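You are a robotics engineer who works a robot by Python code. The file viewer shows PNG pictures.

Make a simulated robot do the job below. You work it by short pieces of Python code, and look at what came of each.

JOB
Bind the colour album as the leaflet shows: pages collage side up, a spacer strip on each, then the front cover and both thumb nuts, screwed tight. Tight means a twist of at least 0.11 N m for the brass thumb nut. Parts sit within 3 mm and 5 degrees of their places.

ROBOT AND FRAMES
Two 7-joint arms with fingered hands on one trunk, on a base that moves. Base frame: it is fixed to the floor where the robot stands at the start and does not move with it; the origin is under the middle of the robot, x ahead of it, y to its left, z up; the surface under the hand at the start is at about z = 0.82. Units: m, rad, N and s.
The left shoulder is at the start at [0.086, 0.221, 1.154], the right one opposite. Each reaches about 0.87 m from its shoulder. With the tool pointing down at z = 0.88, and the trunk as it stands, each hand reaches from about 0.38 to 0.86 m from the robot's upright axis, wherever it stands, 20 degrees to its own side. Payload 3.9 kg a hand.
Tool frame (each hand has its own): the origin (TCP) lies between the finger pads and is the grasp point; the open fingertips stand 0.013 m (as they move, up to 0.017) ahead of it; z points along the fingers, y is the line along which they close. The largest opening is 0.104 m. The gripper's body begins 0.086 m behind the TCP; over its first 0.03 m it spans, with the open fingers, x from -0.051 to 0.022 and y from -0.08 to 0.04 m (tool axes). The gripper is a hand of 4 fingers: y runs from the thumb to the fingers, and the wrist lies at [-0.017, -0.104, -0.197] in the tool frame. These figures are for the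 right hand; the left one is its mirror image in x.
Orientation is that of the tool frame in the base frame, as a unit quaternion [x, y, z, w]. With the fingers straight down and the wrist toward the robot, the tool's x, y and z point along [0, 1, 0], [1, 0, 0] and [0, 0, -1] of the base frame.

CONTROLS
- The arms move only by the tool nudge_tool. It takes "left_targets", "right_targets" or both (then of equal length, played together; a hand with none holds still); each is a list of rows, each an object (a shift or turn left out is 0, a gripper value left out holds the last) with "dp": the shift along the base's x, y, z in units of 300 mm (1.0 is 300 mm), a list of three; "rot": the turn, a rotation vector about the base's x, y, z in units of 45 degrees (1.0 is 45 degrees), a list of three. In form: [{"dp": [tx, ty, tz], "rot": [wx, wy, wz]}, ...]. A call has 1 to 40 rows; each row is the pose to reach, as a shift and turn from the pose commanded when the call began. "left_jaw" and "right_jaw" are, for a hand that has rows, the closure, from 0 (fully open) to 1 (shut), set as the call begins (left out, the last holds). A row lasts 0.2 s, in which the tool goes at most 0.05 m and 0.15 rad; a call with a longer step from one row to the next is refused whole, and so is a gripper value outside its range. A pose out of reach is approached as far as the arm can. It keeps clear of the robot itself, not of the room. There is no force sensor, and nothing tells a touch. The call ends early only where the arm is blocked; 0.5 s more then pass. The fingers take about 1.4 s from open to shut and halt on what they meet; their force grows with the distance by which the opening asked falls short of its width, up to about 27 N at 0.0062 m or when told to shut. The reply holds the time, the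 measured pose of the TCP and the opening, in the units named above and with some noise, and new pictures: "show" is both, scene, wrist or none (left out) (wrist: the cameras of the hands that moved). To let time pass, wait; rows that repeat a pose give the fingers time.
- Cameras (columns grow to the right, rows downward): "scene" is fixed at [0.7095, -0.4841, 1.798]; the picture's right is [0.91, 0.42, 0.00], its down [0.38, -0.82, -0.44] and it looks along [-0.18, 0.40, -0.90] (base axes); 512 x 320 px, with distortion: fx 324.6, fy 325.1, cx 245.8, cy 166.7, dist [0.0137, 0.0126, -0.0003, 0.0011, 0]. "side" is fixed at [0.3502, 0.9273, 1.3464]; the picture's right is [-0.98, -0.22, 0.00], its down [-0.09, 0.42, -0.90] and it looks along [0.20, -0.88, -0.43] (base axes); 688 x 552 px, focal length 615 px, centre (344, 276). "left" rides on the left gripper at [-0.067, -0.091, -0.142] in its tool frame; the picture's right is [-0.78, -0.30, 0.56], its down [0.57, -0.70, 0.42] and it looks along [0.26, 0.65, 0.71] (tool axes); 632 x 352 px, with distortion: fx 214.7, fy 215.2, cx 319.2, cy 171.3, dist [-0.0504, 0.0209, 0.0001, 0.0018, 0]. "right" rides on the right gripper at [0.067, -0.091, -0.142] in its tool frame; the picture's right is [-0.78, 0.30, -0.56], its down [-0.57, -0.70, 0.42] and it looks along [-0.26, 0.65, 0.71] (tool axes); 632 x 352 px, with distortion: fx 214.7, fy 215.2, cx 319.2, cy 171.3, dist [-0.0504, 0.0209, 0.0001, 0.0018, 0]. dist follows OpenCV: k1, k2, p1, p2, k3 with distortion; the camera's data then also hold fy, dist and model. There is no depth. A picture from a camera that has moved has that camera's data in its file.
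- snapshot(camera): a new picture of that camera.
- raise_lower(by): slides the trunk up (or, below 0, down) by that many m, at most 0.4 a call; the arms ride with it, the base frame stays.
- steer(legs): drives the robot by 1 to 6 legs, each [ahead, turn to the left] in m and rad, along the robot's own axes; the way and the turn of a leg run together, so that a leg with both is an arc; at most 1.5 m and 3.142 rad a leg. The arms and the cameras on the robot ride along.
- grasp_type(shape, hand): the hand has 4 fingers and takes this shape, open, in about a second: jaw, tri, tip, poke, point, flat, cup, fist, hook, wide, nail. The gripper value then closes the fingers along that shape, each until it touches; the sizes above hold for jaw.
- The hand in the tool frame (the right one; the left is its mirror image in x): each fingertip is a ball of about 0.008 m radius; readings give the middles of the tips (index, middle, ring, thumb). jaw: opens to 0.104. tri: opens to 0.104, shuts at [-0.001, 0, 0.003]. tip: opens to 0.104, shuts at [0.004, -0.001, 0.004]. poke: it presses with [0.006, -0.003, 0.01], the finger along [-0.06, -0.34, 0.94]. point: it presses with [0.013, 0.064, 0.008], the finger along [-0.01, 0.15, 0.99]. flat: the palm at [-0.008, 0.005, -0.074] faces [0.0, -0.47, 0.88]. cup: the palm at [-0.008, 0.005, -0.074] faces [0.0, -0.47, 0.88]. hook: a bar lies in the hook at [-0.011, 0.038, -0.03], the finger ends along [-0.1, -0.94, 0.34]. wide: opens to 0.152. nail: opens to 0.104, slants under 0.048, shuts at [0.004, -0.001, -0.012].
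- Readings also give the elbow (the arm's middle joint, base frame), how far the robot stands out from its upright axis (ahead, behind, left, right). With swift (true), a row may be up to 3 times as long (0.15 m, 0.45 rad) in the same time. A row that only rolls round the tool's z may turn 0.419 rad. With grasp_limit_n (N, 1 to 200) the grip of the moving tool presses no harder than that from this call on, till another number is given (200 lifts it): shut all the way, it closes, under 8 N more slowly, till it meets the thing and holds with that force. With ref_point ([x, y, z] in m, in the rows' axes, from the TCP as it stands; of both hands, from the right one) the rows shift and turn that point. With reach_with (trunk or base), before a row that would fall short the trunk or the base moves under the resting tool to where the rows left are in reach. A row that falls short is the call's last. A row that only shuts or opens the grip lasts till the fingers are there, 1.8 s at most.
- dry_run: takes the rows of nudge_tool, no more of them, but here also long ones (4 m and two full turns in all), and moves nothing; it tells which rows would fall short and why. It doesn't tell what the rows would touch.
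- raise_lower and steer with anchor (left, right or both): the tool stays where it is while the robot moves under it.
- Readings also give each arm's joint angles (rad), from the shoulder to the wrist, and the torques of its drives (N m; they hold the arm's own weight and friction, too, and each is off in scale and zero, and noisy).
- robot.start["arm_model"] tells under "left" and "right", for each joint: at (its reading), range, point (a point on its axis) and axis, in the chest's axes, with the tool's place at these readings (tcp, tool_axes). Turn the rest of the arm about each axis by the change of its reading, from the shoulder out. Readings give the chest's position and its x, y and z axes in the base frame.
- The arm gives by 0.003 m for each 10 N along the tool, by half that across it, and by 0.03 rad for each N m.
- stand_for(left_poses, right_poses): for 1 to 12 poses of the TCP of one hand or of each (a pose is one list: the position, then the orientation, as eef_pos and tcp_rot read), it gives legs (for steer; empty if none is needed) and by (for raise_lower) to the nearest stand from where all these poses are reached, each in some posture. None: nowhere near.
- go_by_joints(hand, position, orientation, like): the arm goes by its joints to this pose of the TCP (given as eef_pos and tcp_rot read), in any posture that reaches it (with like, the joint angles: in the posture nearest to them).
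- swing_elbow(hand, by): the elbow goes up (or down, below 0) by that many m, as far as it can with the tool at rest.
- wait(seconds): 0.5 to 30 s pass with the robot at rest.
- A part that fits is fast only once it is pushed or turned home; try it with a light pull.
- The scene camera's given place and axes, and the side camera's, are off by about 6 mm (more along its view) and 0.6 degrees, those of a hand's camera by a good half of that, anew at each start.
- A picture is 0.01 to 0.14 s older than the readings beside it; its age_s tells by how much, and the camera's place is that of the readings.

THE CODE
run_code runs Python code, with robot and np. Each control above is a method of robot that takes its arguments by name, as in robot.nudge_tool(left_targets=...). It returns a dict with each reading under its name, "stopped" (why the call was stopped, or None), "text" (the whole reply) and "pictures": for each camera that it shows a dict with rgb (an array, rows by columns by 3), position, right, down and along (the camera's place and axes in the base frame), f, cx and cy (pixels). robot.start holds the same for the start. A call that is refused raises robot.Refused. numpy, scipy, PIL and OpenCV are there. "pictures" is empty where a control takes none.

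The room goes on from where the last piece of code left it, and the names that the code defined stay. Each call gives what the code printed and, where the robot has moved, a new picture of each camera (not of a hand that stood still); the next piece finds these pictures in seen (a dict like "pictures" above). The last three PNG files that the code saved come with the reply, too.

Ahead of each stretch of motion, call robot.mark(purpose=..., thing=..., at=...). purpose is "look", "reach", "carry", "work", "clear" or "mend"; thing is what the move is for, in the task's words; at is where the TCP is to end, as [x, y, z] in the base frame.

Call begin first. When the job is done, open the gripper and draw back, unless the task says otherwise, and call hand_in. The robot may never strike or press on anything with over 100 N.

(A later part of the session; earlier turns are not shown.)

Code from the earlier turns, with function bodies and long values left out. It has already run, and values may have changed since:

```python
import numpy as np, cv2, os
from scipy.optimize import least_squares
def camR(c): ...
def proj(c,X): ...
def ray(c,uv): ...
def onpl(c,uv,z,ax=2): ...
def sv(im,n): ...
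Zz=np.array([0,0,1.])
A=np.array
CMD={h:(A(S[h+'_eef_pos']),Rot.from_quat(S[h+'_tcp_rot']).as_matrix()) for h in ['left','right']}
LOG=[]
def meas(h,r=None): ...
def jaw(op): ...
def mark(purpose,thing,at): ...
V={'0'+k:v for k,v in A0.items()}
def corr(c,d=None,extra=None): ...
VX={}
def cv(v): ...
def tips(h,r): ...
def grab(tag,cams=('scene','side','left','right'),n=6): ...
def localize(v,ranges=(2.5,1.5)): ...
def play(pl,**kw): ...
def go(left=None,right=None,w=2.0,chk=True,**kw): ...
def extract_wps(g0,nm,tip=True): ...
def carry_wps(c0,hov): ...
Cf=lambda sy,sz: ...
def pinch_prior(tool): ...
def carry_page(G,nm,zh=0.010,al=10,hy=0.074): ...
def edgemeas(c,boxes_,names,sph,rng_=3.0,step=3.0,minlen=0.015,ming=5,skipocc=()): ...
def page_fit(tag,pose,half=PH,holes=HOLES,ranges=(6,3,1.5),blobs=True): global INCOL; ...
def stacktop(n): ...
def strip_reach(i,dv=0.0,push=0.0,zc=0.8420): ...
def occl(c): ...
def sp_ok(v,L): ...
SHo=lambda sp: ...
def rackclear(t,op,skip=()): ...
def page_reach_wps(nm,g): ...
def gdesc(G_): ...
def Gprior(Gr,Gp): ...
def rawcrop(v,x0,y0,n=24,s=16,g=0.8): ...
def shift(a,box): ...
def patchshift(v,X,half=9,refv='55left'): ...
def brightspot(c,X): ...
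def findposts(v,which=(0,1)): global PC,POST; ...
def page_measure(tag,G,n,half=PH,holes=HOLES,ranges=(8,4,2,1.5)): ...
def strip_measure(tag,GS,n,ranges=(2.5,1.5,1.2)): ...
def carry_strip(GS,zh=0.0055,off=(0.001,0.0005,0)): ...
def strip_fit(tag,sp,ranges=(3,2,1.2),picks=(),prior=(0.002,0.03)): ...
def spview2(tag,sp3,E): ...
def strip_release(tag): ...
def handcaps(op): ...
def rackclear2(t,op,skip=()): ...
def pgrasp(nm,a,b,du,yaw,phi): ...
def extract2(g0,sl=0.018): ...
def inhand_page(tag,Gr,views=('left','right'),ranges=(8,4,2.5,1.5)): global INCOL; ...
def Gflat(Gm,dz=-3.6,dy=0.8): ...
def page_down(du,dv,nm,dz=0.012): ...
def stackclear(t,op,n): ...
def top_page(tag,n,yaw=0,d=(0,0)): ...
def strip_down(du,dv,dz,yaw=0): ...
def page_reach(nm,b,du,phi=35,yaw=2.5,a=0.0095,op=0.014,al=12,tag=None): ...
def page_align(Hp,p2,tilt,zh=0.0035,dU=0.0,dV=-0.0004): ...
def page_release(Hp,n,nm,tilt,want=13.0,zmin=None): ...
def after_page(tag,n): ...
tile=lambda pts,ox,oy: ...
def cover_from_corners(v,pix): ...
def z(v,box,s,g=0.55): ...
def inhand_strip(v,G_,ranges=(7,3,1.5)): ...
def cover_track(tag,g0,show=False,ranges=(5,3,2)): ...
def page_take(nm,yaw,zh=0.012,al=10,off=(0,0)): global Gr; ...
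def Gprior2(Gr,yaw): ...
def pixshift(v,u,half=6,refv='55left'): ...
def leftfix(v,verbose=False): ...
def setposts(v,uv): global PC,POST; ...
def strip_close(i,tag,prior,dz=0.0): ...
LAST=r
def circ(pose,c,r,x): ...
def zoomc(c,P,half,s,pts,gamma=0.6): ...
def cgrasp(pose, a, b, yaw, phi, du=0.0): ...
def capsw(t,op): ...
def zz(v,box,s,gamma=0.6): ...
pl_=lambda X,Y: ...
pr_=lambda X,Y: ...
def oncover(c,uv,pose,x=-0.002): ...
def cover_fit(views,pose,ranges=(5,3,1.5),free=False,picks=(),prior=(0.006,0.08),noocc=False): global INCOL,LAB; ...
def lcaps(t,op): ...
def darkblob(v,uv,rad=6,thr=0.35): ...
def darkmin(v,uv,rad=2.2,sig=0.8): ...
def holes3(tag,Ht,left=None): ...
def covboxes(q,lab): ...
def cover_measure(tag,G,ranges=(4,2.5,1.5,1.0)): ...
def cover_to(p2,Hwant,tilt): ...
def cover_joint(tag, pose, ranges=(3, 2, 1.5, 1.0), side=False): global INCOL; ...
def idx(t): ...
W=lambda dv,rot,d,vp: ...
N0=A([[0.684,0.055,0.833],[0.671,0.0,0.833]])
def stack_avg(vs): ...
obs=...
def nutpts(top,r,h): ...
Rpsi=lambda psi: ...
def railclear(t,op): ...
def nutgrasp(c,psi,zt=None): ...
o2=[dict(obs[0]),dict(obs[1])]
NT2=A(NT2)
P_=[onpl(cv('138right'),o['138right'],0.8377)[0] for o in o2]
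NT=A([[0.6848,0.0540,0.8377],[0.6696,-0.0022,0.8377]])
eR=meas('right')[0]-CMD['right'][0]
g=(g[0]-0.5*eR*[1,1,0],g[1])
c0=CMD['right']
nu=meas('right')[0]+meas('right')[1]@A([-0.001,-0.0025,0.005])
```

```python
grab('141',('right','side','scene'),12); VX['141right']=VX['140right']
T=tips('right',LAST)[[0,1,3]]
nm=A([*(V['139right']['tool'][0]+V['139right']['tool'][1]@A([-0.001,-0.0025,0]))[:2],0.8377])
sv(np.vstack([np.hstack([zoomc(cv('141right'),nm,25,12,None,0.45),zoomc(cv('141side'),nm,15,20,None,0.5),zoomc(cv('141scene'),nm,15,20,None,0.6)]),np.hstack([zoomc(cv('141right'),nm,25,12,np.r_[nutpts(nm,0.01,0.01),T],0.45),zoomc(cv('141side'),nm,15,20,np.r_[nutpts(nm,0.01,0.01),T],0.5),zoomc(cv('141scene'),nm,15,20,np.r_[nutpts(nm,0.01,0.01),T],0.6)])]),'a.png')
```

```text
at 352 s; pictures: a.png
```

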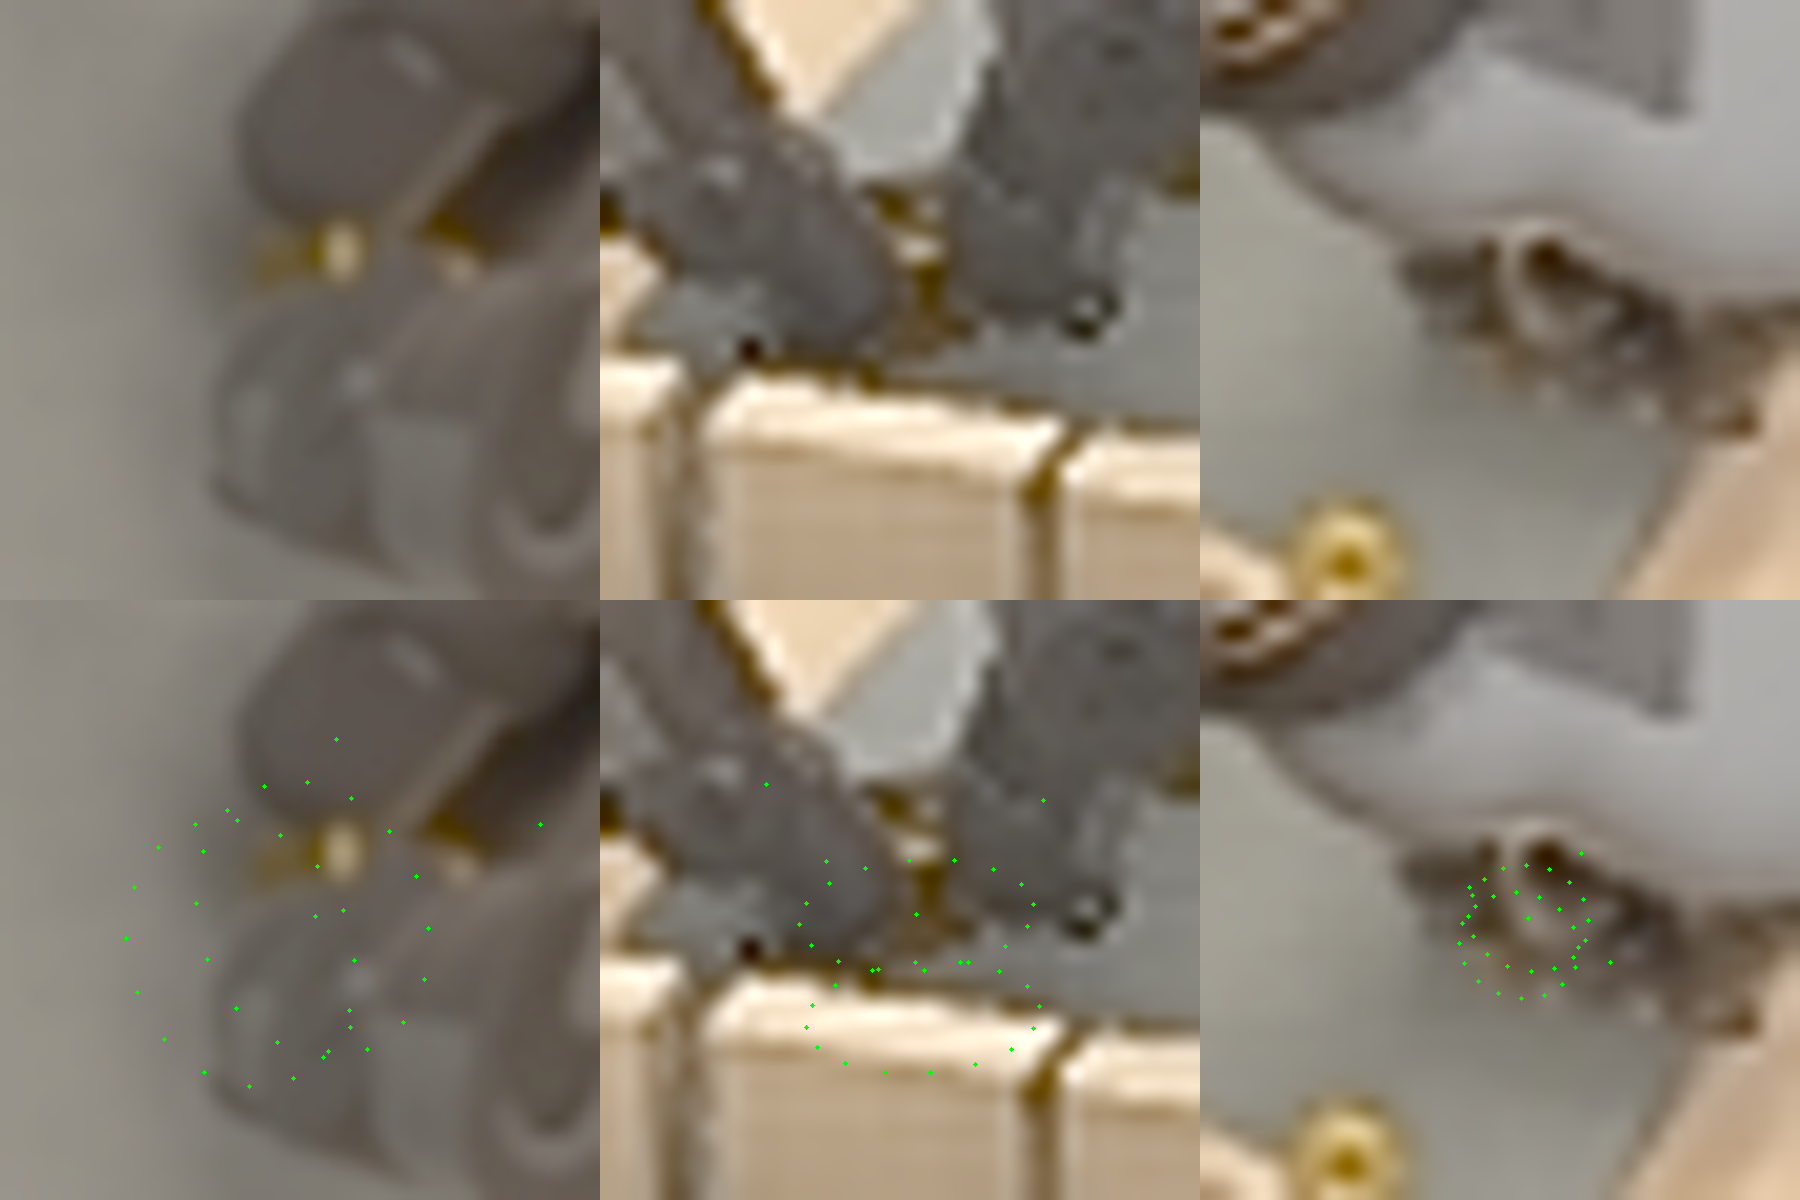

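```python
prev=None
for r in LOG:
    T=A(r['left_fingertips'])[:,1]*1e3
    if prev is None or np.abs(T-prev).max()>0.05: print('L',r['t'],T.round(1),'| R',(A(r['right_fingertips'])[:,1]*1e3).round(1),r['right_shape'],np.round(r['right_eef_pos'],3))
    prev=T
print()
for r in LOG:
    if r['t']>150 and r['right_opening']<0.025: print(r['t'],(A(r['right_fingertips'])[[0,1,3],1]*1e3).round(1),(A(r['right_fingertips'])[[0,1,3],2]*1e3).round(1),r['right_opening'],np.round(r['right_eef_pos'],3))
```

```text
19. ] tri [ 0.444 -0.128  0.877]
L 217.8 [ 4.   5.3  5.3 -5.4] | R [ 25.6  25.9  -7.3 -27. ] tri [ 0.444 -0.129  0.872]
L 222.6 [ 4.   4.8  6.4 -5.4] | R [ 15.5  13.4  -7.3 -15.7] tri [ 0.442 -0.002  0.918]
L 224.1 [ 4.   5.6  6.4 -5.4] | R [ 6.   6.5 -6.8 -6.1] tri [ 0.442 -0.002  0.918]
L 232.7 [ 4.2  5.6  6.4 -5.4] | R [ 4.7  4.1 -3.9 -3.8] tri [ 0.456 -0.277  0.885]
L 234.2 [ 5.4  4.9  4.5 -3.2] | R [ 13.8  12.9  -7.2 -13.8] tri [ 0.456 -0.277  0.886]
L 236.0 [ 5.4  3.5  3.6 -3.9] | R [ 13.8  12.9  -6.8 -13.8] tri [ 0.452 -0.324  0.889]
L 236.9 [ 4.1  3.5  3.6 -6.3] | R [ 13.8  12.9  -6.8 -13.8] tri [ 0.452 -0.323  0.889]
L 242.6 [ 4.1  3.5  3.6 -6.5] | R [ 21.9  22.1  -6.8 -22. ] tri [ 0.606 -0.32   0.841]
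L 251.5 [ 4.1  4.8  2.9 -6.5] | R [ 25.7  24.   -6.7 -25.9] tri [ 0.444 -0.13   0.871]
L 256.4 [ 3.1  4.8  1.4 -6.5] | R [ 14.9  15.1  -6.7 -16.4] tri [ 0.567 -0.015  0.924]
L 262.6 [ 3.1  3.2  2.3 -6.5] | R [ 7.3  5.9 -3.8 -6. ] tri [ 0.463 -0.278  0.915]
L 266.3 [ 3.1  3.2  1.3 -6.8] | R [ 5.7  4.5 -3.8 -3.4] tri [ 0.464 -0.279  0.892]
L 267.8 [ 3.1  3.2  1.3 -4.4] | R [ 14.2  13.3  -6.8 -15.3] tri [ 0.464 -0.279  0.892]
L 275.4 [ 3.1  3.2  1.3 -5.7] | R [ 22.1  22.1  -6.5 -22.9] tri [ 0.601 -0.364  0.84 ]
L 280.0 [ 3.1  3.2  1.3 -5.2] | R [ 17.6  15.3  -6.6 -18.6] tri [ 0.443 -0.127  0.878]
L 283.2 [ 3.1  5.1  3.5 -5.2] | R [ 17.6  15.3  -6.6 -19. ] tri [ 0.444 -0.127  0.871]
L 284.9 [ 3.1  3.8  2.2 -5.2] | R [ 24.8  26.5  -6.9 -27.3] tri [ 0.445 -0.127  0.871]
L 289.9 [ 5.4  3.8  1.2 -5.1] | R [ 14.8  15.2  -6.9 -16.4] tri [ 0.505 -0.009  0.884]
L 296.0 [ 4.2  3.8  2.7 -5. ] | R [ 6.6  5.4 -3.9 -5.6] tri [ 0.424 -0.274  0.918]
L 298.7 [ 4.2  5.9  3.1 -5. ] | R [ 6.6  5.4 -3.9 -5.6] tri [ 0.424 -0.274  0.892]
L 300.7 [ 4.2  5.9  2.3 -5. ] | R [ 13.9  14.3  -6.2 -13.9] tri [ 0.424 -0.274  0.892]
L 302.4 [ 4.2  4.4  0.9 -5. ] | R [ 13.9  14.3  -6.7 -13.9] tri [ 0.42  -0.32   0.893]
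L 309.4 [ 4.7  4.4  0.9 -5. ] | R [ 22.3  22.6  -6.7 -21.6] tri [ 0.6   -0.406  0.842]
L 317.1 [ 4.7  3.5  0.9 -4.8] | R [ 16.6  16.1  -6.  -18.1] tri [ 0.444 -0.128  0.874]
L 323.5 [ 4.7  3.6  0.9 -3.8] | R [ 26.   25.2  -7.3 -27.6] tri [ 0.468 -0.035  0.955]
L 324.8 [ 4.7  3.6  0.9 -4.2] | R [ 15.8  16.1  -7.3 -17.8] tri [ 0.464 -0.02   0.957]
L 326.4 [ 6.   3.6  0.9 -4.2] | R [ 6.5  6.3 -6.3 -8.3] tri [ 0.464 -0.02   0.957]
L 328.2 [ 26.7  28.1  27.9 -29. ] | R [ 6.5  6.3 -4.9 -8.2] tri [ 0.464 -0.02   0.957]

150.1 [ 16.9  14.9 -19.3] [4.2 4.2 3. ] 0.0192 [ 0.444 -0.129  0.871]
158.9 [ 12.   10.5 -11.2] [4.5 3.  2.9] 0.0082 [ 0.535 -0.013  0.882]
160.0 [ 7.5  8.3 -3.9] [3.2 3.6 1.2] 0.002 [ 0.536 -0.011  0.881]
162.1 [ 6.9  6.3 -5.7] [4.2 3.4 2.6] 0.0004 [ 0.532 -0.058  0.942]
166.2 [ 6.9  6.3 -5.7] [4.2 3.4 2.6] 0.0002 [ 0.425 -0.28   0.91 ]
167.2 [ 6.9  6.3 -5.7] [4.2 3.4 2.6] 0.0002 [ 0.424 -0.276  0.899]
168.7 [ 6.9  6.3 -5.7] [4.2 3.4 2.6] 0.0002 [ 0.422 -0.276  0.883]
169.8 [ 6.9  6.3 -5.7] [4.2 3.4 2.6] 0.0002 [ 0.423 -0.274  0.888]
171.0 [ 13.1  11.8 -12.2] [4.  2.3 1.3] 0.0099 [ 0.423 -0.274  0.887]
172.7 [ 13.9  13.5 -14.2] [4.2 3.2 2.1] 0.0124 [ 0.42  -0.321  0.888]
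179.3 [ 16.3  16.2 -20.4] [5.9 3.9 3.1] 0.0163 [ 0.614 -0.228  0.842]
182.2 [ 15.8  14.8 -19.1] [3.8 4.5 3.2] 0.016 [ 0.442 -0.128  0.88 ]
183.1 [ 15.8  14.8 -19.1] [3.8 4.5 3.2] 0.016 [ 0.443 -0.128  0.876]
183.9 [ 15.8  14.8 -19.1] [3.8 4.5 3.2] 0.016 [ 0.444 -0.127  0.873]
190.8 [ 15.4  14.6 -15.9] [3.8 4.7 2.6] 0.0131 [ 0.633 -0.02   0.917]
192.1 [ 5.7  6.2 -6. ] [2.8 2.5 1.3] 0.0001 [ 0.633 -0.02   0.916]
197.3 [ 5.1  5.2 -7.2] [4.5 2.7 1.7] 0.0001 [ 0.458 -0.279  0.906]
198.3 [ 5.1  5.2 -7.2] [4.5 2.7 1.7] 0.0001 [ 0.455 -0.278  0.893]
199.8 [ 5.1  6.1 -7.2] [4.5 2.6 1.7] 0.0001 [ 0.456 -0.28   0.88 ]
201.2 [ 5.1  5.1 -7.2] [4.5 4.  1.7] 0.0001 [ 0.456 -0.277  0.891]
202.5 [ 14.1  13.8 -15.1] [3.6 3.9 2.3] 0.013 [ 0.456 -0.277  0.891]
204.1 [ 14.1  13.8 -15.1] [3.6 3.9 2.3] 0.0136 [ 0.451 -0.323  0.892]
211.1 [ 17.  17. -18.] [4.7 4.2 2.9] 0.0179 [ 0.61  -0.273  0.841]
214.2 [ 16.   16.6 -19. ] [4.1 4.  3.3] 0.0173 [ 0.444 -0.129  0.88 ]
215.0 [ 16.   16.6 -19. ] [4.1 4.  3.3] 0.0173 [ 0.444 -0.128  0.877]
216.0 [ 16.   16.6 -19. ] [4.1 4.  3.3] 0.0173 [ 0.444 -0.128  0.872]
222.6 [ 15.5  13.4 -15.7] [4.6 3.8 2.9] 0.0124 [ 0.442 -0.002  0.918]
224.1 [ 6.   6.5 -6.1] [4.6 2.8 2.1] 0.0 [ 0.442 -0.002  0.918]
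229.4 [ 6.   5.4 -6.1] [4.6 3.2 2. ] 0.0 [ 0.458 -0.277  0.911]
230.2 [ 6.   5.4 -6.1] [4.6 3.2 2. ] 0.0 [ 0.456 -0.277  0.906]
231.6 [ 6.   5.4 -6.1] [4.6 3.2 2. ] 0.0 [ 0.457 -0.278  0.89 ]
232.7 [ 4.7  4.1 -3.8] [3.3 2.9 2. ] 0.0 [ 0.456 -0.277  0.885]
234.2 [ 13.8  12.9 -13.8] [3.3 4.6 2.6] 0.012 [ 0.456 -0.277  0.886]
236.0 [ 13.8  12.9 -13.8] [3.3 4.6 2.6] 0.0121 [ 0.452 -0.324  0.889]
236.9 [ 13.8  12.9 -13.8] [3.3 4.6 2.6] 0.0121 [ 0.452 -0.323  0.889]
244.0 [ 19.1  18.3 -17.2] [4.1 4.8 3.4] 0.0208 [ 0.606 -0.32   0.841]
247.2 [ 19.1  18.3 -17.2] [4.1 4.8 3.4] 0.0208 [ 0.442 -0.132  0.88 ]
247.9 [ 19.1  18.3 -17.2] [4.1 4.8 3.4] 0.0208 [ 0.444 -0.13   0.875]
248.7 [ 19.1  18.3 -17.1] [4.1 4.8 3.3] 0.0209 [ 0.445 -0.131  0.872]
249.9 [ 19.1  18.3 -17.1] [4.1 4.8 3.3] 0.0209 [ 0.444 -0.13   0.871]
256.4 [ 14.9  15.1 -16.4] [4.3 3.9 2.9] 0.0133 [ 0.567 -0.015  0.924]
257.3 [ 7.3  8.1 -8.8] [3.5 3.4 3.4] 0.0 [ 0.57  -0.014  0.924]
262.6 [ 7.3  5.9 -6. ] [3.5 2.8 2.8] 0.0 [ 0.463 -0.278  0.915]
263.4 [ 7.3  5.9 -6. ] [3.5 2.8 2.8] 0.0 [ 0.464 -0.276  0.91 ]
264.8 [ 7.3  5.9 -6. ] [3.5 2.8 2.8] 0.0 [ 0.464 -0.277  0.896]
265.5 [ 7.3  5.9 -6. ] [3.5 2.8 2.8] 0.0 [ 0.465 -0.278  0.894]
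266.3 [ 5.7  4.5 -3.4] [2.9 3.3 1.9] 0.0 [ 0.464 -0.279  0.892]
267.8 [ 14.2  13.3 -15.3] [4.3 4.1 2.2] 0.0132 [ 0.464 -0.279  0.892]
269.6 [ 14.2  13.3 -15.3] [4.3 4.1 2.2] 0.0139 [ 0.46  -0.326  0.892]
276.5 [ 16.   16.2 -21.1] [4.3 3.9 2.6] 0.0197 [ 0.601 -0.365  0.84 ]
280.0 [ 17.6  15.3 -18.6] [3.7 4.  3. ] 0.0179 [ 0.443 -0.127  0.878]
280.6 [ 17.6  15.3 -18.6] [3.7 4.  3. ] 0.018 [ 0.443 -0.128  0.877]
281.6 [ 17.6  15.3 -18.6] [3.7 4.  3.9] 0.0182 [ 0.443 -0.128  0.874]
282.3 [ 17.6  15.3 -18.6] [3.7 4.  3.9] 0.0182 [ 0.444 -0.128  0.872]
283.2 [ 17.6  15.3 -19. ] [3.7 4.  3.3] 0.018 [ 0.444 -0.127  0.871]
289.9 [ 14.8  15.2 -16.4] [4.1 4.1 3.1] 0.0126 [ 0.505 -0.009  0.884]
290.7 [ 6.6  6.1 -8.1] [5.1 5.6 3.3] 0.0002 [ 0.506 -0.007  0.885]
296.0 [ 6.6  5.4 -5.6] [4.2 2.8 2. ] 0.0002 [ 0.424 -0.274  0.918]
297.1 [ 6.6  5.4 -5.6] [4.2 2.8 2. ] 0.0002 [ 0.424 -0.275  0.904]
298.7 [ 6.6  5.4 -5.6] [4.2 2.8 2. ] 0.0002 [ 0.424 -0.274  0.892]
299.2 [ 6.6  5.4 -5.6] [4.2 2.8 2. ] 0.0002 [ 0.424 -0.274  0.892]
300.7 [ 13.9  14.3 -13.9] [5.3 3.5 3.6] 0.0117 [ 0.424 -0.274  0.892]
302.4 [ 13.9  14.3 -13.9] [5.3 3.5 3.6] 0.0117 [ 0.42  -0.32   0.893]
303.8 [ 13.9  14.3 -13.9] [5.3 3.5 3.6] 0.0117 [ 0.42  -0.32   0.893]
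310.3 [ 16.6  17.  -18.6] [4.6 4.4 4.7] 0.0146 [ 0.6   -0.411  0.841]
313.8 [ 16.6  17.  -18.1] [4.6 4.4 2.2] 0.0162 [ 0.445 -0.131  0.88 ]
314.9 [ 16.6  17.  -18.1] [4.6 4.4 2.2] 0.0162 [ 0.445 -0.128  0.877]
315.8 [ 16.6  16.1 -18.1] [4.6 3.9 2.2] 0.0149 [ 0.444 -0.129  0.876]
317.1 [ 16.6  16.1 -18.1] [4.6 3.9 2.2] 0.0149 [ 0.444 -0.128  0.874]
324.8 [ 15.8  16.1 -17.8] [4.5 2.7 3. ] 0.0176 [ 0.464 -0.02   0.957]
326.4 [ 6.5  6.3 -8.3] [4.2 3.5 2.6] 0.0 [ 0.464 -0.02   0.957]
328.2 [ 6.5  6.3 -8.2] [4.2 3.5 1.5] 0.0 [ 0.464 -0.02   0.957]
332.7 [ 6.5  6.3 -8.8] [4.2 3.5 1.7] 0.0 [ 0.429 -0.271  0.918]
334.1 [ 6.5  6.3 -8.8] [4.2 3.5 1.7] 0.0 [ 0.429 -0.271  0.906]
335.0 [ 6.5  6.4 -9.3] [4.2 3.7 2.2] 0.0 [ 0.428 -0.272  0.905]
336.6 [ 5.4  4.1 -3.6] [4.1 3.3 1. ] 0.0 [ 0.429 -0.271  0.897]
337.9 [ 5.4  2.7 -3.6] [4.1 3.3 1. ] 0.0 [ 0.43 -0.27  0.9 ]
339.8 [ 5.2  2.7 -3.2] [4.4 3.3 1.4] 0.0 [ 0.427 -0.271  0.897]
341.2 [ 15.1  13.6 -14. ] [3.8 2.8 3.1] 0.0114 [ 0.427 -0.271  0.897]
344.2 [ 14.1  13.6 -14. ] [3.3 2.8 3.1] 0.0112 [ 0.423 -0.324  0.895]
350.7 [ 10.5  12.3 -19.2] [4.2 4.  3.3] 0.0084 [0.683 0.054 0.843]
351.8 [  5.1  10.3 -13.4] [3.  5.  2.6] 0.0014 [0.683 0.054 0.85 ]
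at 352 s; pictures: none, as the robot has not moved
```

```python
def finger_spheres(T):
    out=[]
    def seg(a,b,ra,rb,n=7):
        for s in np.linspace(0,1,n): out.append((*(A(a)*(1-s)+A(b)*s),ra*(1-s)+rb*s))
    i,m,t=A(T[0]),A(T[1]),A(T[3])
    seg(i,i+[.001,.0105,-.012],.0075,.0078); seg(i+[.001,.0105,-.012],i*[1,.7,1]+[.002,.021,-.0355],.0078,.009)
    seg(m,m+[0,.013,-.008],.0075,.0078); seg(m+[0,.013,-.008],m*[1,.7,1]+[0,.032,-.031],.0078,.009)
    seg(t,t+[.002,-.006,-.017],.0078,.0088); seg(t+[.002,-.006,-.017],t*[1,.7,1]+[.004,-.021,-.048],.0088,.011)
    return A(out)
def rs(o,D,S):
    oc=S[:,:3]-o; b=D@oc.T; d=b*b-((oc*oc).sum(1)-S[:,3]**2); t=np.where(d>0,b-np.sqrt(np.clip(d,0,None)),9); return t.min(1)
def rcyl(o,D,c,a,r=0.0098,h=0.0047):
    oc=o-c; oa=oc@a; Da=D@a; op=oc-oa*a; Dp=D-Da[:,None]*a; A_=(Dp*Dp).sum(1); b=Dp@op; d=b*b-A_*(op@op-r*r); sq=np.sqrt(np.clip(d,0,None))
    t0,t1=(-b-sq)/A_,(-b+sq)/A_; s0,s1=(-h-oa)/Da,(h-oa)/Da; lo=np.maximum(t0,np.minimum(s0,s1)); hi=np.minimum(t1,np.maximum(s0,s1))
    hit=(d>0)&(lo<hi); face=np.minimum(s0,s1)>t0; rad=np.linalg.norm(op+Dp*lo[:,None],axis=1)
    return np.where(hit,lo,9),np.where(face,np.where(rad<0.0028,0.2,1.0),0.55)
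def setup(v,P,half,ss=2):
    c=cv(v); u=proj(c,P)[0]; x0,y0=int(u[0]-half),int(u[1]-half); im=cv2.resize(c['rgb'][y0:y0+2*half,x0:x0+2*half].astype(np.float32),None,fx=ss,fy=ss,interpolation=cv2.INTER_CUBIC)
    yy,xx=(np.mgrid[:2*half*ss,:2*half*ss]+0.5)/ss-0.5; D=ray(c,np.c_[xx.ravel()+x0,yy.ravel()+y0]); tl=meas('right',c['rd'])
    S=finger_spheres(c['rd']['right_fingertips']); S[:,:3]=tl[0]+S[:,:3]@tl[1].T
    sat=(im[...,0]-im[...,2])/(im.sum(2)+20)
    return dict(o=c['position'],D=D,tf=rs(c['position'],D,S),im=im,sat=sat,n=2*half*ss)
tl=meas('right'); Pm=tl[0]+tl[1]@A([-0.002,-0.003,0.005]); VS=[setup('141right',Pm,18),setup('141side',Pm,9,4)]
sv(np.hstack([cv2.resize((np.clip(s['sat']*3,0,1)*255).astype(np.uint8),(500,500)) for s in VS]+[cv2.resize(((s['tf']<9)*255).astype(np.uint8).reshape(s['n'],-1),(500,500)) for s in VS]),'b.png')
def rend(s,c,a):
    t,sh=rcyl(s['o'],s['D'],c,a); return ((t<s['tf'])&(t<9)).reshape(s['n'],-1),sh.reshape(s['n'],-1)
hyp={'level':([-0.001,-0.003,0.006],[0.2,0,1]),'edge':([-0.006,-0.002,0.007],[-0.41,0.91,0]),'incl':([-0.005,-0.002,0.007],[-0.35,0.8,0.45])}
rows=[]
for k,(c,a) in hyp.items():
    a=A(a)/np.linalg.norm(a); row=[]
    for s in VS:
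        m,sh=rend(s,tl[0]+tl[1]@A(c),tl[1]@a); im=np.full((s['n'],s['n'],3),150.); im[(s['tf']<9).reshape(s['n'],-1)]=80; im[m]=sh[m][:,None]*A([230,180,40]); row.append(cv2.resize(im.astype(np.uint8),(400,400)))
    rows.append(np.vstack(row))
rows.append(np.vstack([cv2.resize((255*np.clip(s['im']/255,0,1)**0.5).astype(np.uint8),(400,400),interpolation=cv2.INTER_CUBIC) for s in VS]))
sv(np.hstack(rows),'a.png')
```

```text
at 352 s; pictures: b.png, a.png
```

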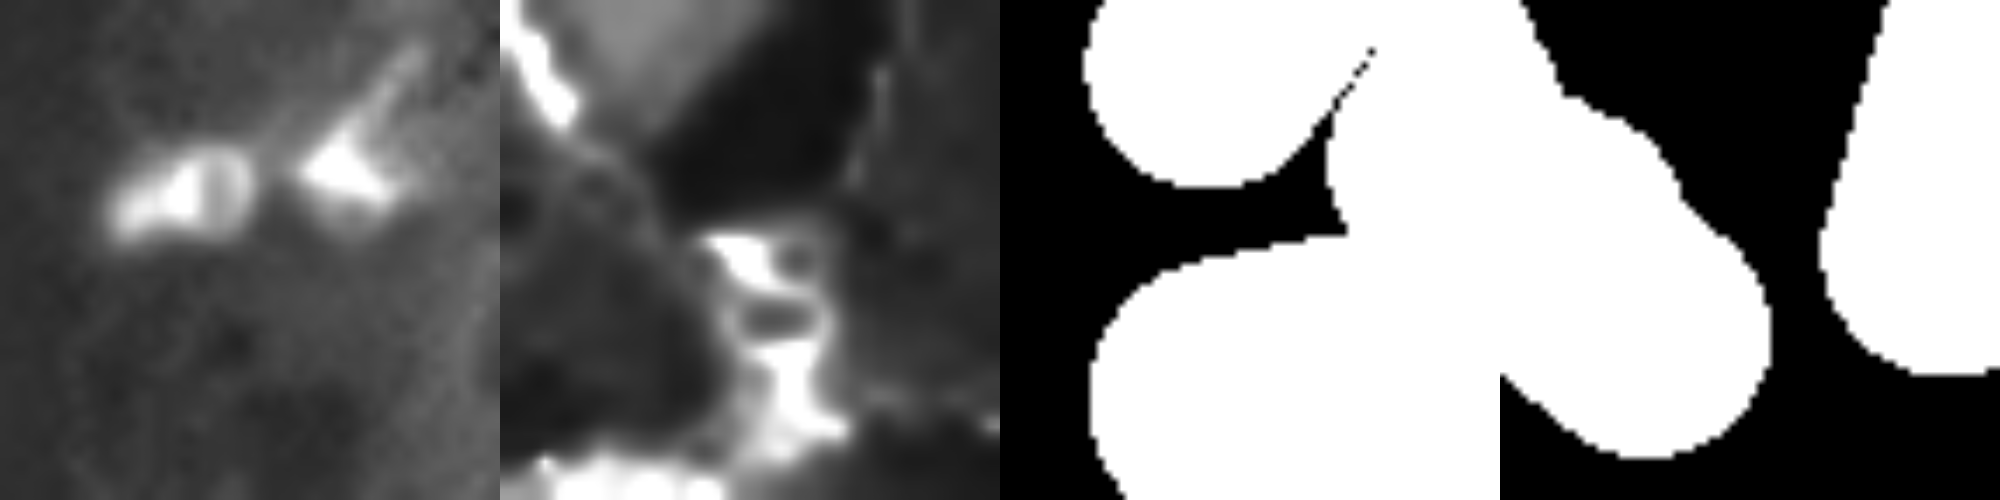

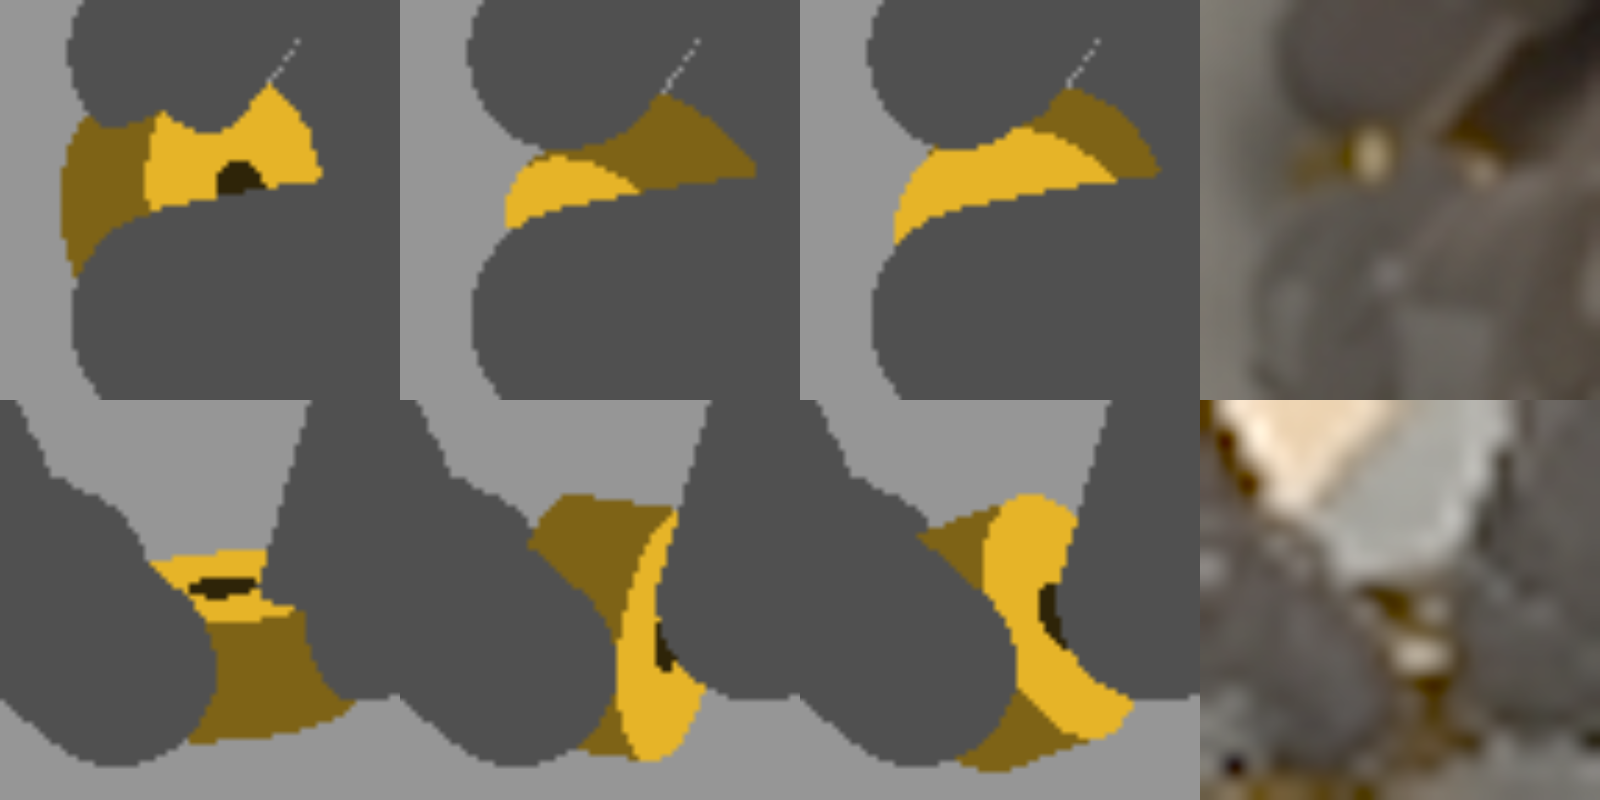

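```python
ks=[k for k in V if 'rd' in V[k] and V[k]['rd'].get('right_shape')=='nail']; print(ks)
ims=[]
for k in ks:
    if V[k]['cam'] in ('right','side'):
        T=tips('right',V[k]['rd']); m=T[[0,3]].mean(0)
        ims.append(cv2.resize(zoomc(cv(k),m,40 if V[k]['cam']=='right' else 22,12,T[[0,3]],0.55),(480,480)))
while len(ims)%4: ims.append(np.zeros_like(ims[0]))
sv(np.vstack([np.hstack(ims[i:i+4]) for i in range(0,len(ims),4)]),'a.png')
```

```text
['27right', '27side', '27scene', '28right', '29right']
at 352 s; pictures: a.png
```

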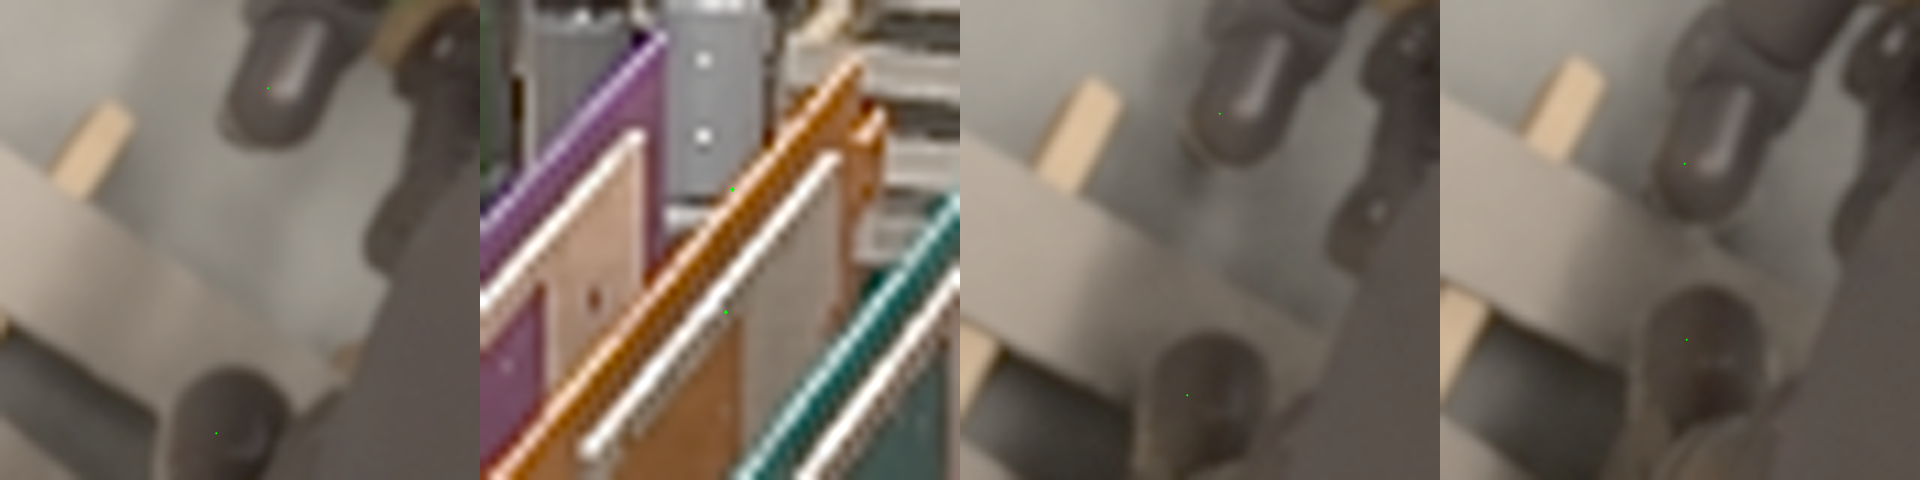

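```python
c0=CMD['right']; t=(c0[0]-0.007*Zz,c0[1]); mark('mend','brass thumb nut',t[0])
go(right=[(*t,0.003)],w=1); print(LAST['right_fingertips'])
grab('142',('right','side'),4)
play({'right':[CMD['right']]*2},rjaw=jaw(0.014)); print(LAST['right_fingertips'])
grab('143',('right','side'),6)
def nutview(tag,P=None,pts=None):
    tl=meas('right',V[tag+'right']['rd']); P=tl[0]+tl[1]@A([-0.001,0,0.005]) if P is None else P
    return np.hstack([zoomc(cv(tag+'right'),P,25,12,pts,0.5),zoomc(cv(tag+'side'),P,15,20,pts,0.55)])
sv(np.vstack([nutview('142'),nutview('143')]),'a.png')
```

```text
right t=352.9 p [0.6821 0.0546 0.8438] err mm [-0.7  0.3 -1.2] mrad [ 4.  2. -8.] open 0.0014 q [ 0.97  0.24 -1.18  1.04  0.54 -0.84  0.84] chz 1.2575 
[[0.0073, 0.0051, 0.003], [-0.0115, 0.0103, 0.005], [-0.0295, -0.0055, -0.0614], [-0.0008, -0.0134, 0.0026]]
right t=354.3 p [0.6821 0.0547 0.8441] err mm [-0.7  0.4 -0.9] mrad [ 4.  2. -8.] open 0.0142 q [ 0.97  0.24 -1.18  1.04  0.54 -0.84  0.84] chz 1.2575 
[[0.0079, 0.0145, 0.0034], [-0.0114, 0.015, 0.0046], [-0.0303, -0.0069, -0.0543], [0.0006, -0.0163, 0.0035]]
at 354 s; pictures: scene, right, side, a.png
```

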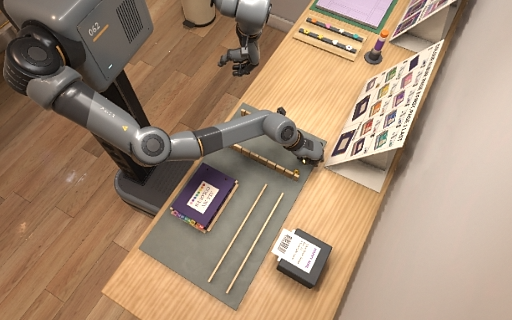

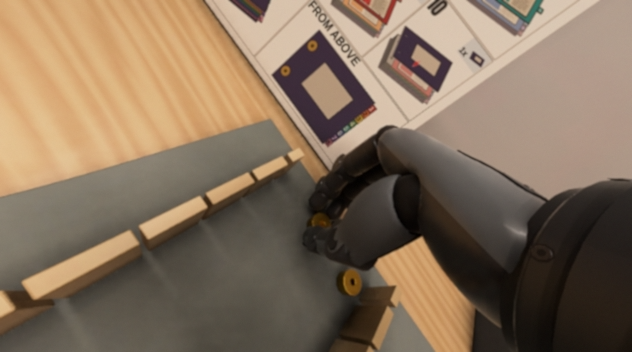

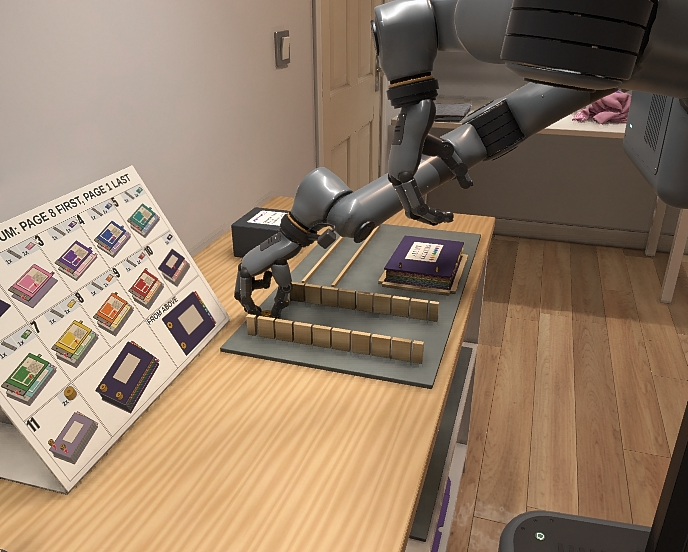

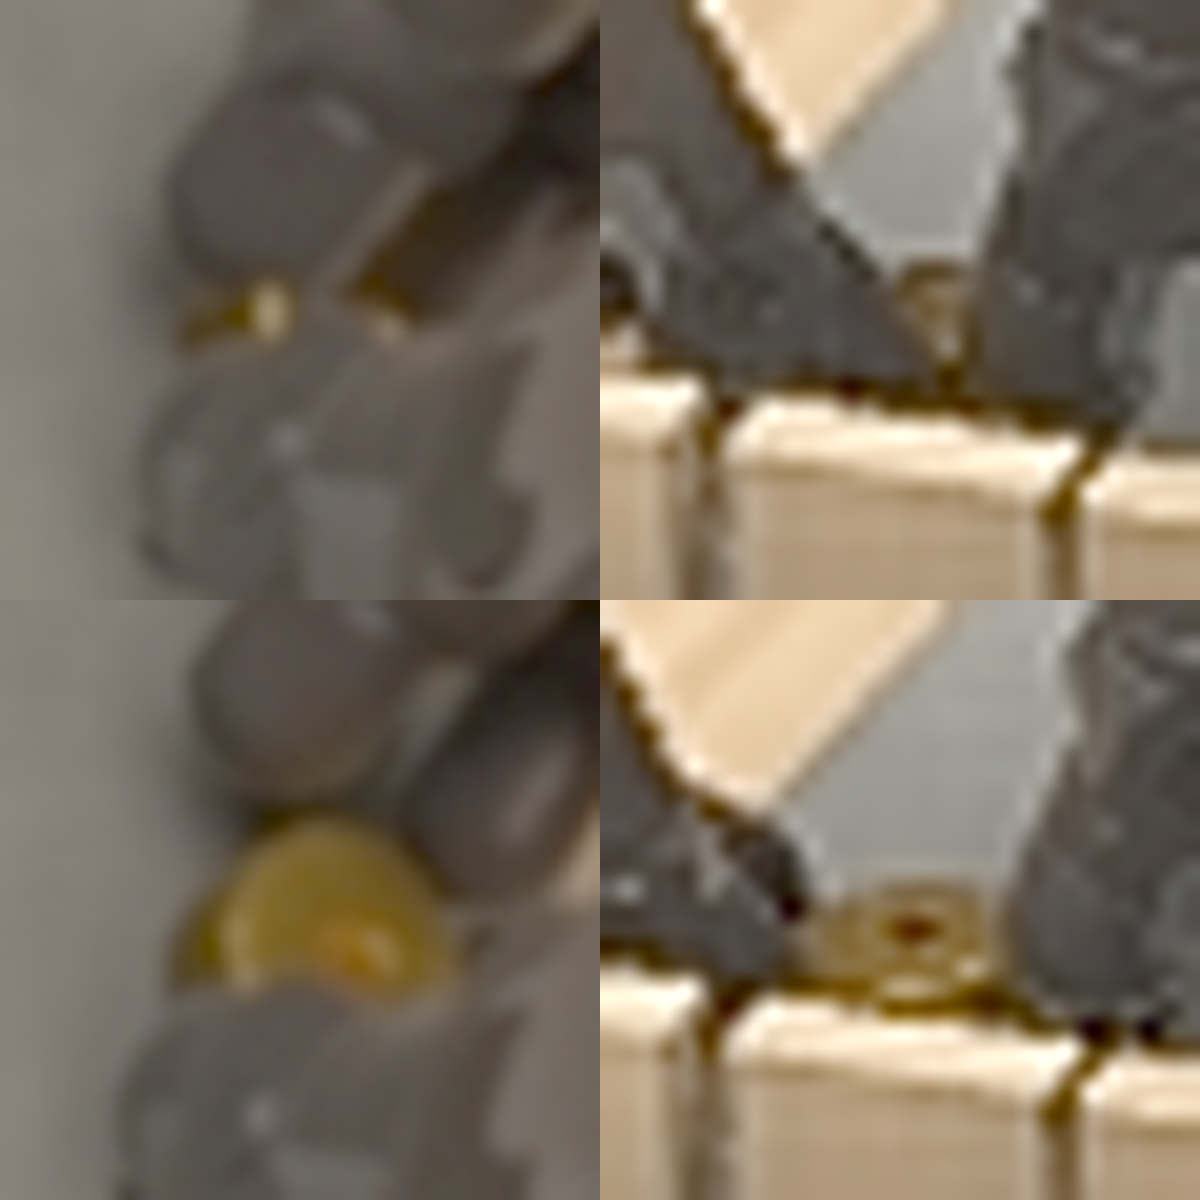

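```python
c0=CMD['right']; t=(c0[0]-0.0022*Zz,c0[1]); mark('reach','brass thumb nut',t[0])
go(right=[(*t,0.002)],w=1); print(LAST['right_fingertips'])
play({'right':[CMD['right']]*2},rjaw=jaw(0.0105),grasp_limit_n=8); print(LAST['right_fingertips'])
grab('144',('right','side'),4)
c0=CMD['right']; mark('carry','brass thumb nut',c0[0]+0.012*Zz)
go(right=[(c0[0]+0.012*Zz,c0[1],0.005)],w=1); print(LAST['right_fingertips'])
grab('145',('right','side'),6)
sv(np.vstack([nutview('144'),nutview('145')]),'a.png')
```

```text
right t=355.1 p [0.6823 0.0547 0.842 ] err mm [-0.5  0.4 -0.8] mrad [ 4.  2. -8.] open 0.0134 q [ 0.97  0.24 -1.18  1.03  0.54 -0.83  0.84] chz 1.2575 
[[0.0079, 0.0145, 0.0034], [-0.0114, 0.015, 0.0046], [-0.0303, -0.0069, -0.0543], [-0.0005, -0.0156, 0.0034]]
right t=356.1 p [0.6825 0.0545 0.8418] err mm [-0.3  0.2 -1. ] mrad [ 4.  2. -8.] open 0.0119 q [ 0.97  0.24 -1.18  1.03  0.54 -0.83  0.84] chz 1.2575 
[[0.0083, 0.0103, 0.0035], [-0.0114, 0.015, 0.0046], [-0.03, -0.0067, -0.0595], [-0.0001, -0.0158, 0.0029]]
right t=357.3 p [0.6824 0.0553 0.8538] err mm [-0.4  1.  -1. ] mrad [ 4.  2. -8.] open 0.0119 q [ 0.97  0.26 -1.17  1.08  0.55 -0.87  0.84] chz 1.2575 
[[0.0082, 0.0122, 0.0045], [-0.0114, 0.015, 0.0046], [-0.0298, -0.0064, -0.0594], [-0.0001, -0.0158, 0.0029]]
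at 357 s; pictures: scene, right, side, a.png
```

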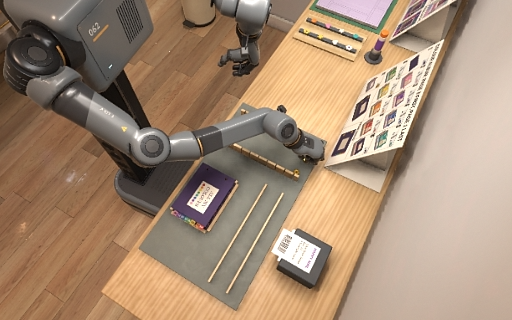

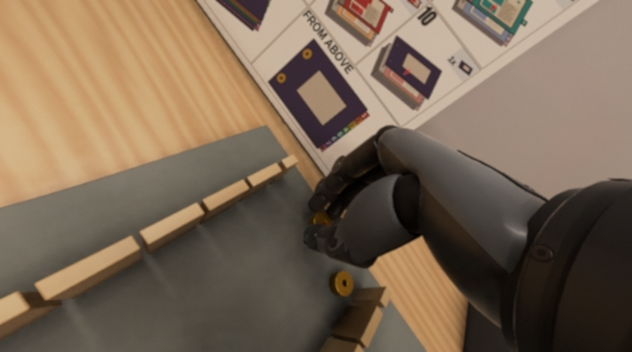

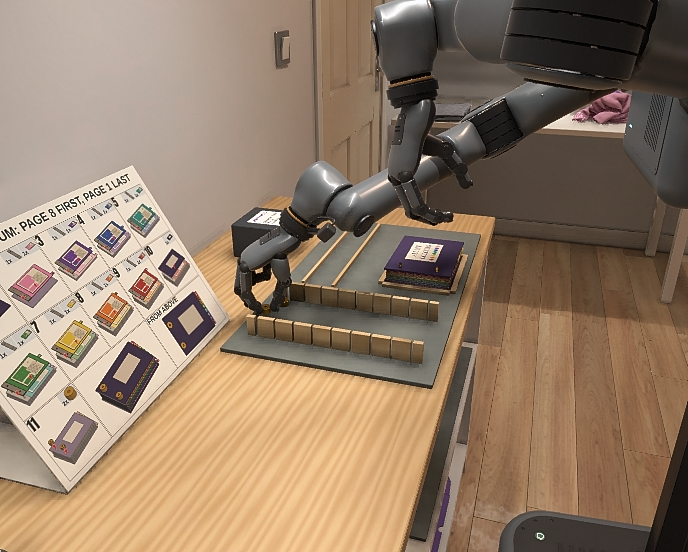

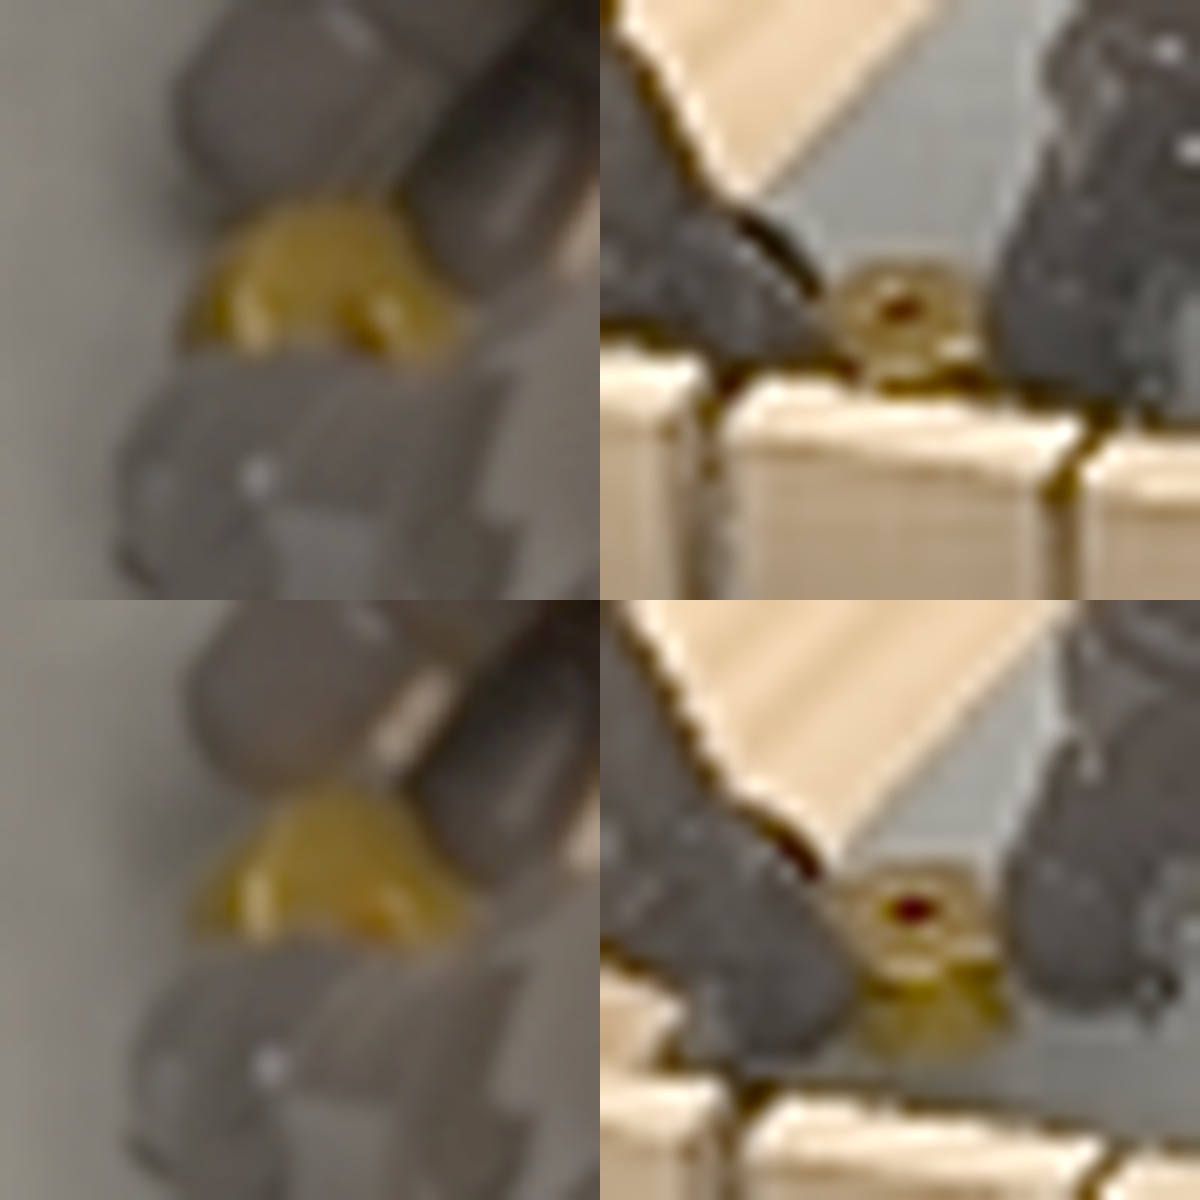

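```python
from scipy.spatial import ConvexHull
def nutmesh(top,a=Zz,r=0.010,h=0.010,f=0.0018):
    e1=np.cross(a,[0,1,0.]); e1/=np.linalg.norm(e1); e2=np.cross(a,e1); t=np.linspace(0,2*np.pi,49)[:-1]; C=np.cos(t)[:,None]*e1+np.sin(t)[:,None]*e2; P=[]
    for ph in np.linspace(0,np.pi/2,4):
        rr=r-f+f*np.sin(ph); d=f-f*np.cos(ph); P+=[top+rr*C-d*a,top+rr*C-(h-d)*a]
    return np.vstack(P),top+0.003*C,top+(r-0.0006)*C-0.0005*a
def nutdraw(v,top,P=None,half=22,s=16,a=Zz,gamma=0.5,pts=None):
    c=cv(v); P=top if P is None else P; u=proj(c,P)[0]; x0,y0=int(u[0]-half),int(u[1]-half); im=zoomc(c,P,half,s,pts,gamma)
    M,Hh,Rr=nutmesh(top,a); U_=proj(c,M); tp=lambda q:(((q-[x0,y0])+0.5)*s*16).astype(np.int32)
    for q,col in ((U_[ConvexHull(U_).vertices],(0,255,255)),(proj(c,Hh),(255,0,0)),(proj(c,Rr),(0,255,0))): cv2.polylines(im,[tp(q)],True,col,1,cv2.LINE_AA,4)
    return im
for tg in ('144','145'): localize(tg+'right'); VX[tg+'side']=VX.get('137side',np.zeros(6))
def tool_cam(v):
    # tool pose as the localized camera has it
    c0_,c1_=corr(V[v]),cv(v); Rr=camR(c1_).T@camR(c0_); t=V[v]['tool']; return (c1_['position']+Rr@(t[0]-c0_['position']),Rr@t[1])
NL=A([-0.0025,-0.0005,0.0042])
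ims=[]
for tg in ('144','145'):
    tl=tool_cam(tg+'right'); top=tl[0]+tl[1]@NL; print(tg,top,(tl[0]-V[tg+'right']['tool'][0])*1e3)
    ims.append(np.hstack([nutdraw(tg+'right',top),nutdraw(tg+'side',top,half=11,s=32),nutdraw(tg+'right',NT[1])]))
sv(np.vstack(ims),'a.png')
```

```text
144 [0.6831 0.052  0.8378] [ 0.2491 -0.0236  0.2247]
145 [0.6827 0.0528 0.8495] [-0.0604  0.0035 -0.0507]
at 357 s; pictures: none, as the robot has not moved
```

```python
im=np.vstack(ims); print(im.shape); sv(cv2.resize(im,None,fx=0.85,fy=0.85,interpolation=cv2.INTER_AREA),'d.png')
```

```text
(1408, 2112, 3)
at 357 s; pictures: d.png
```

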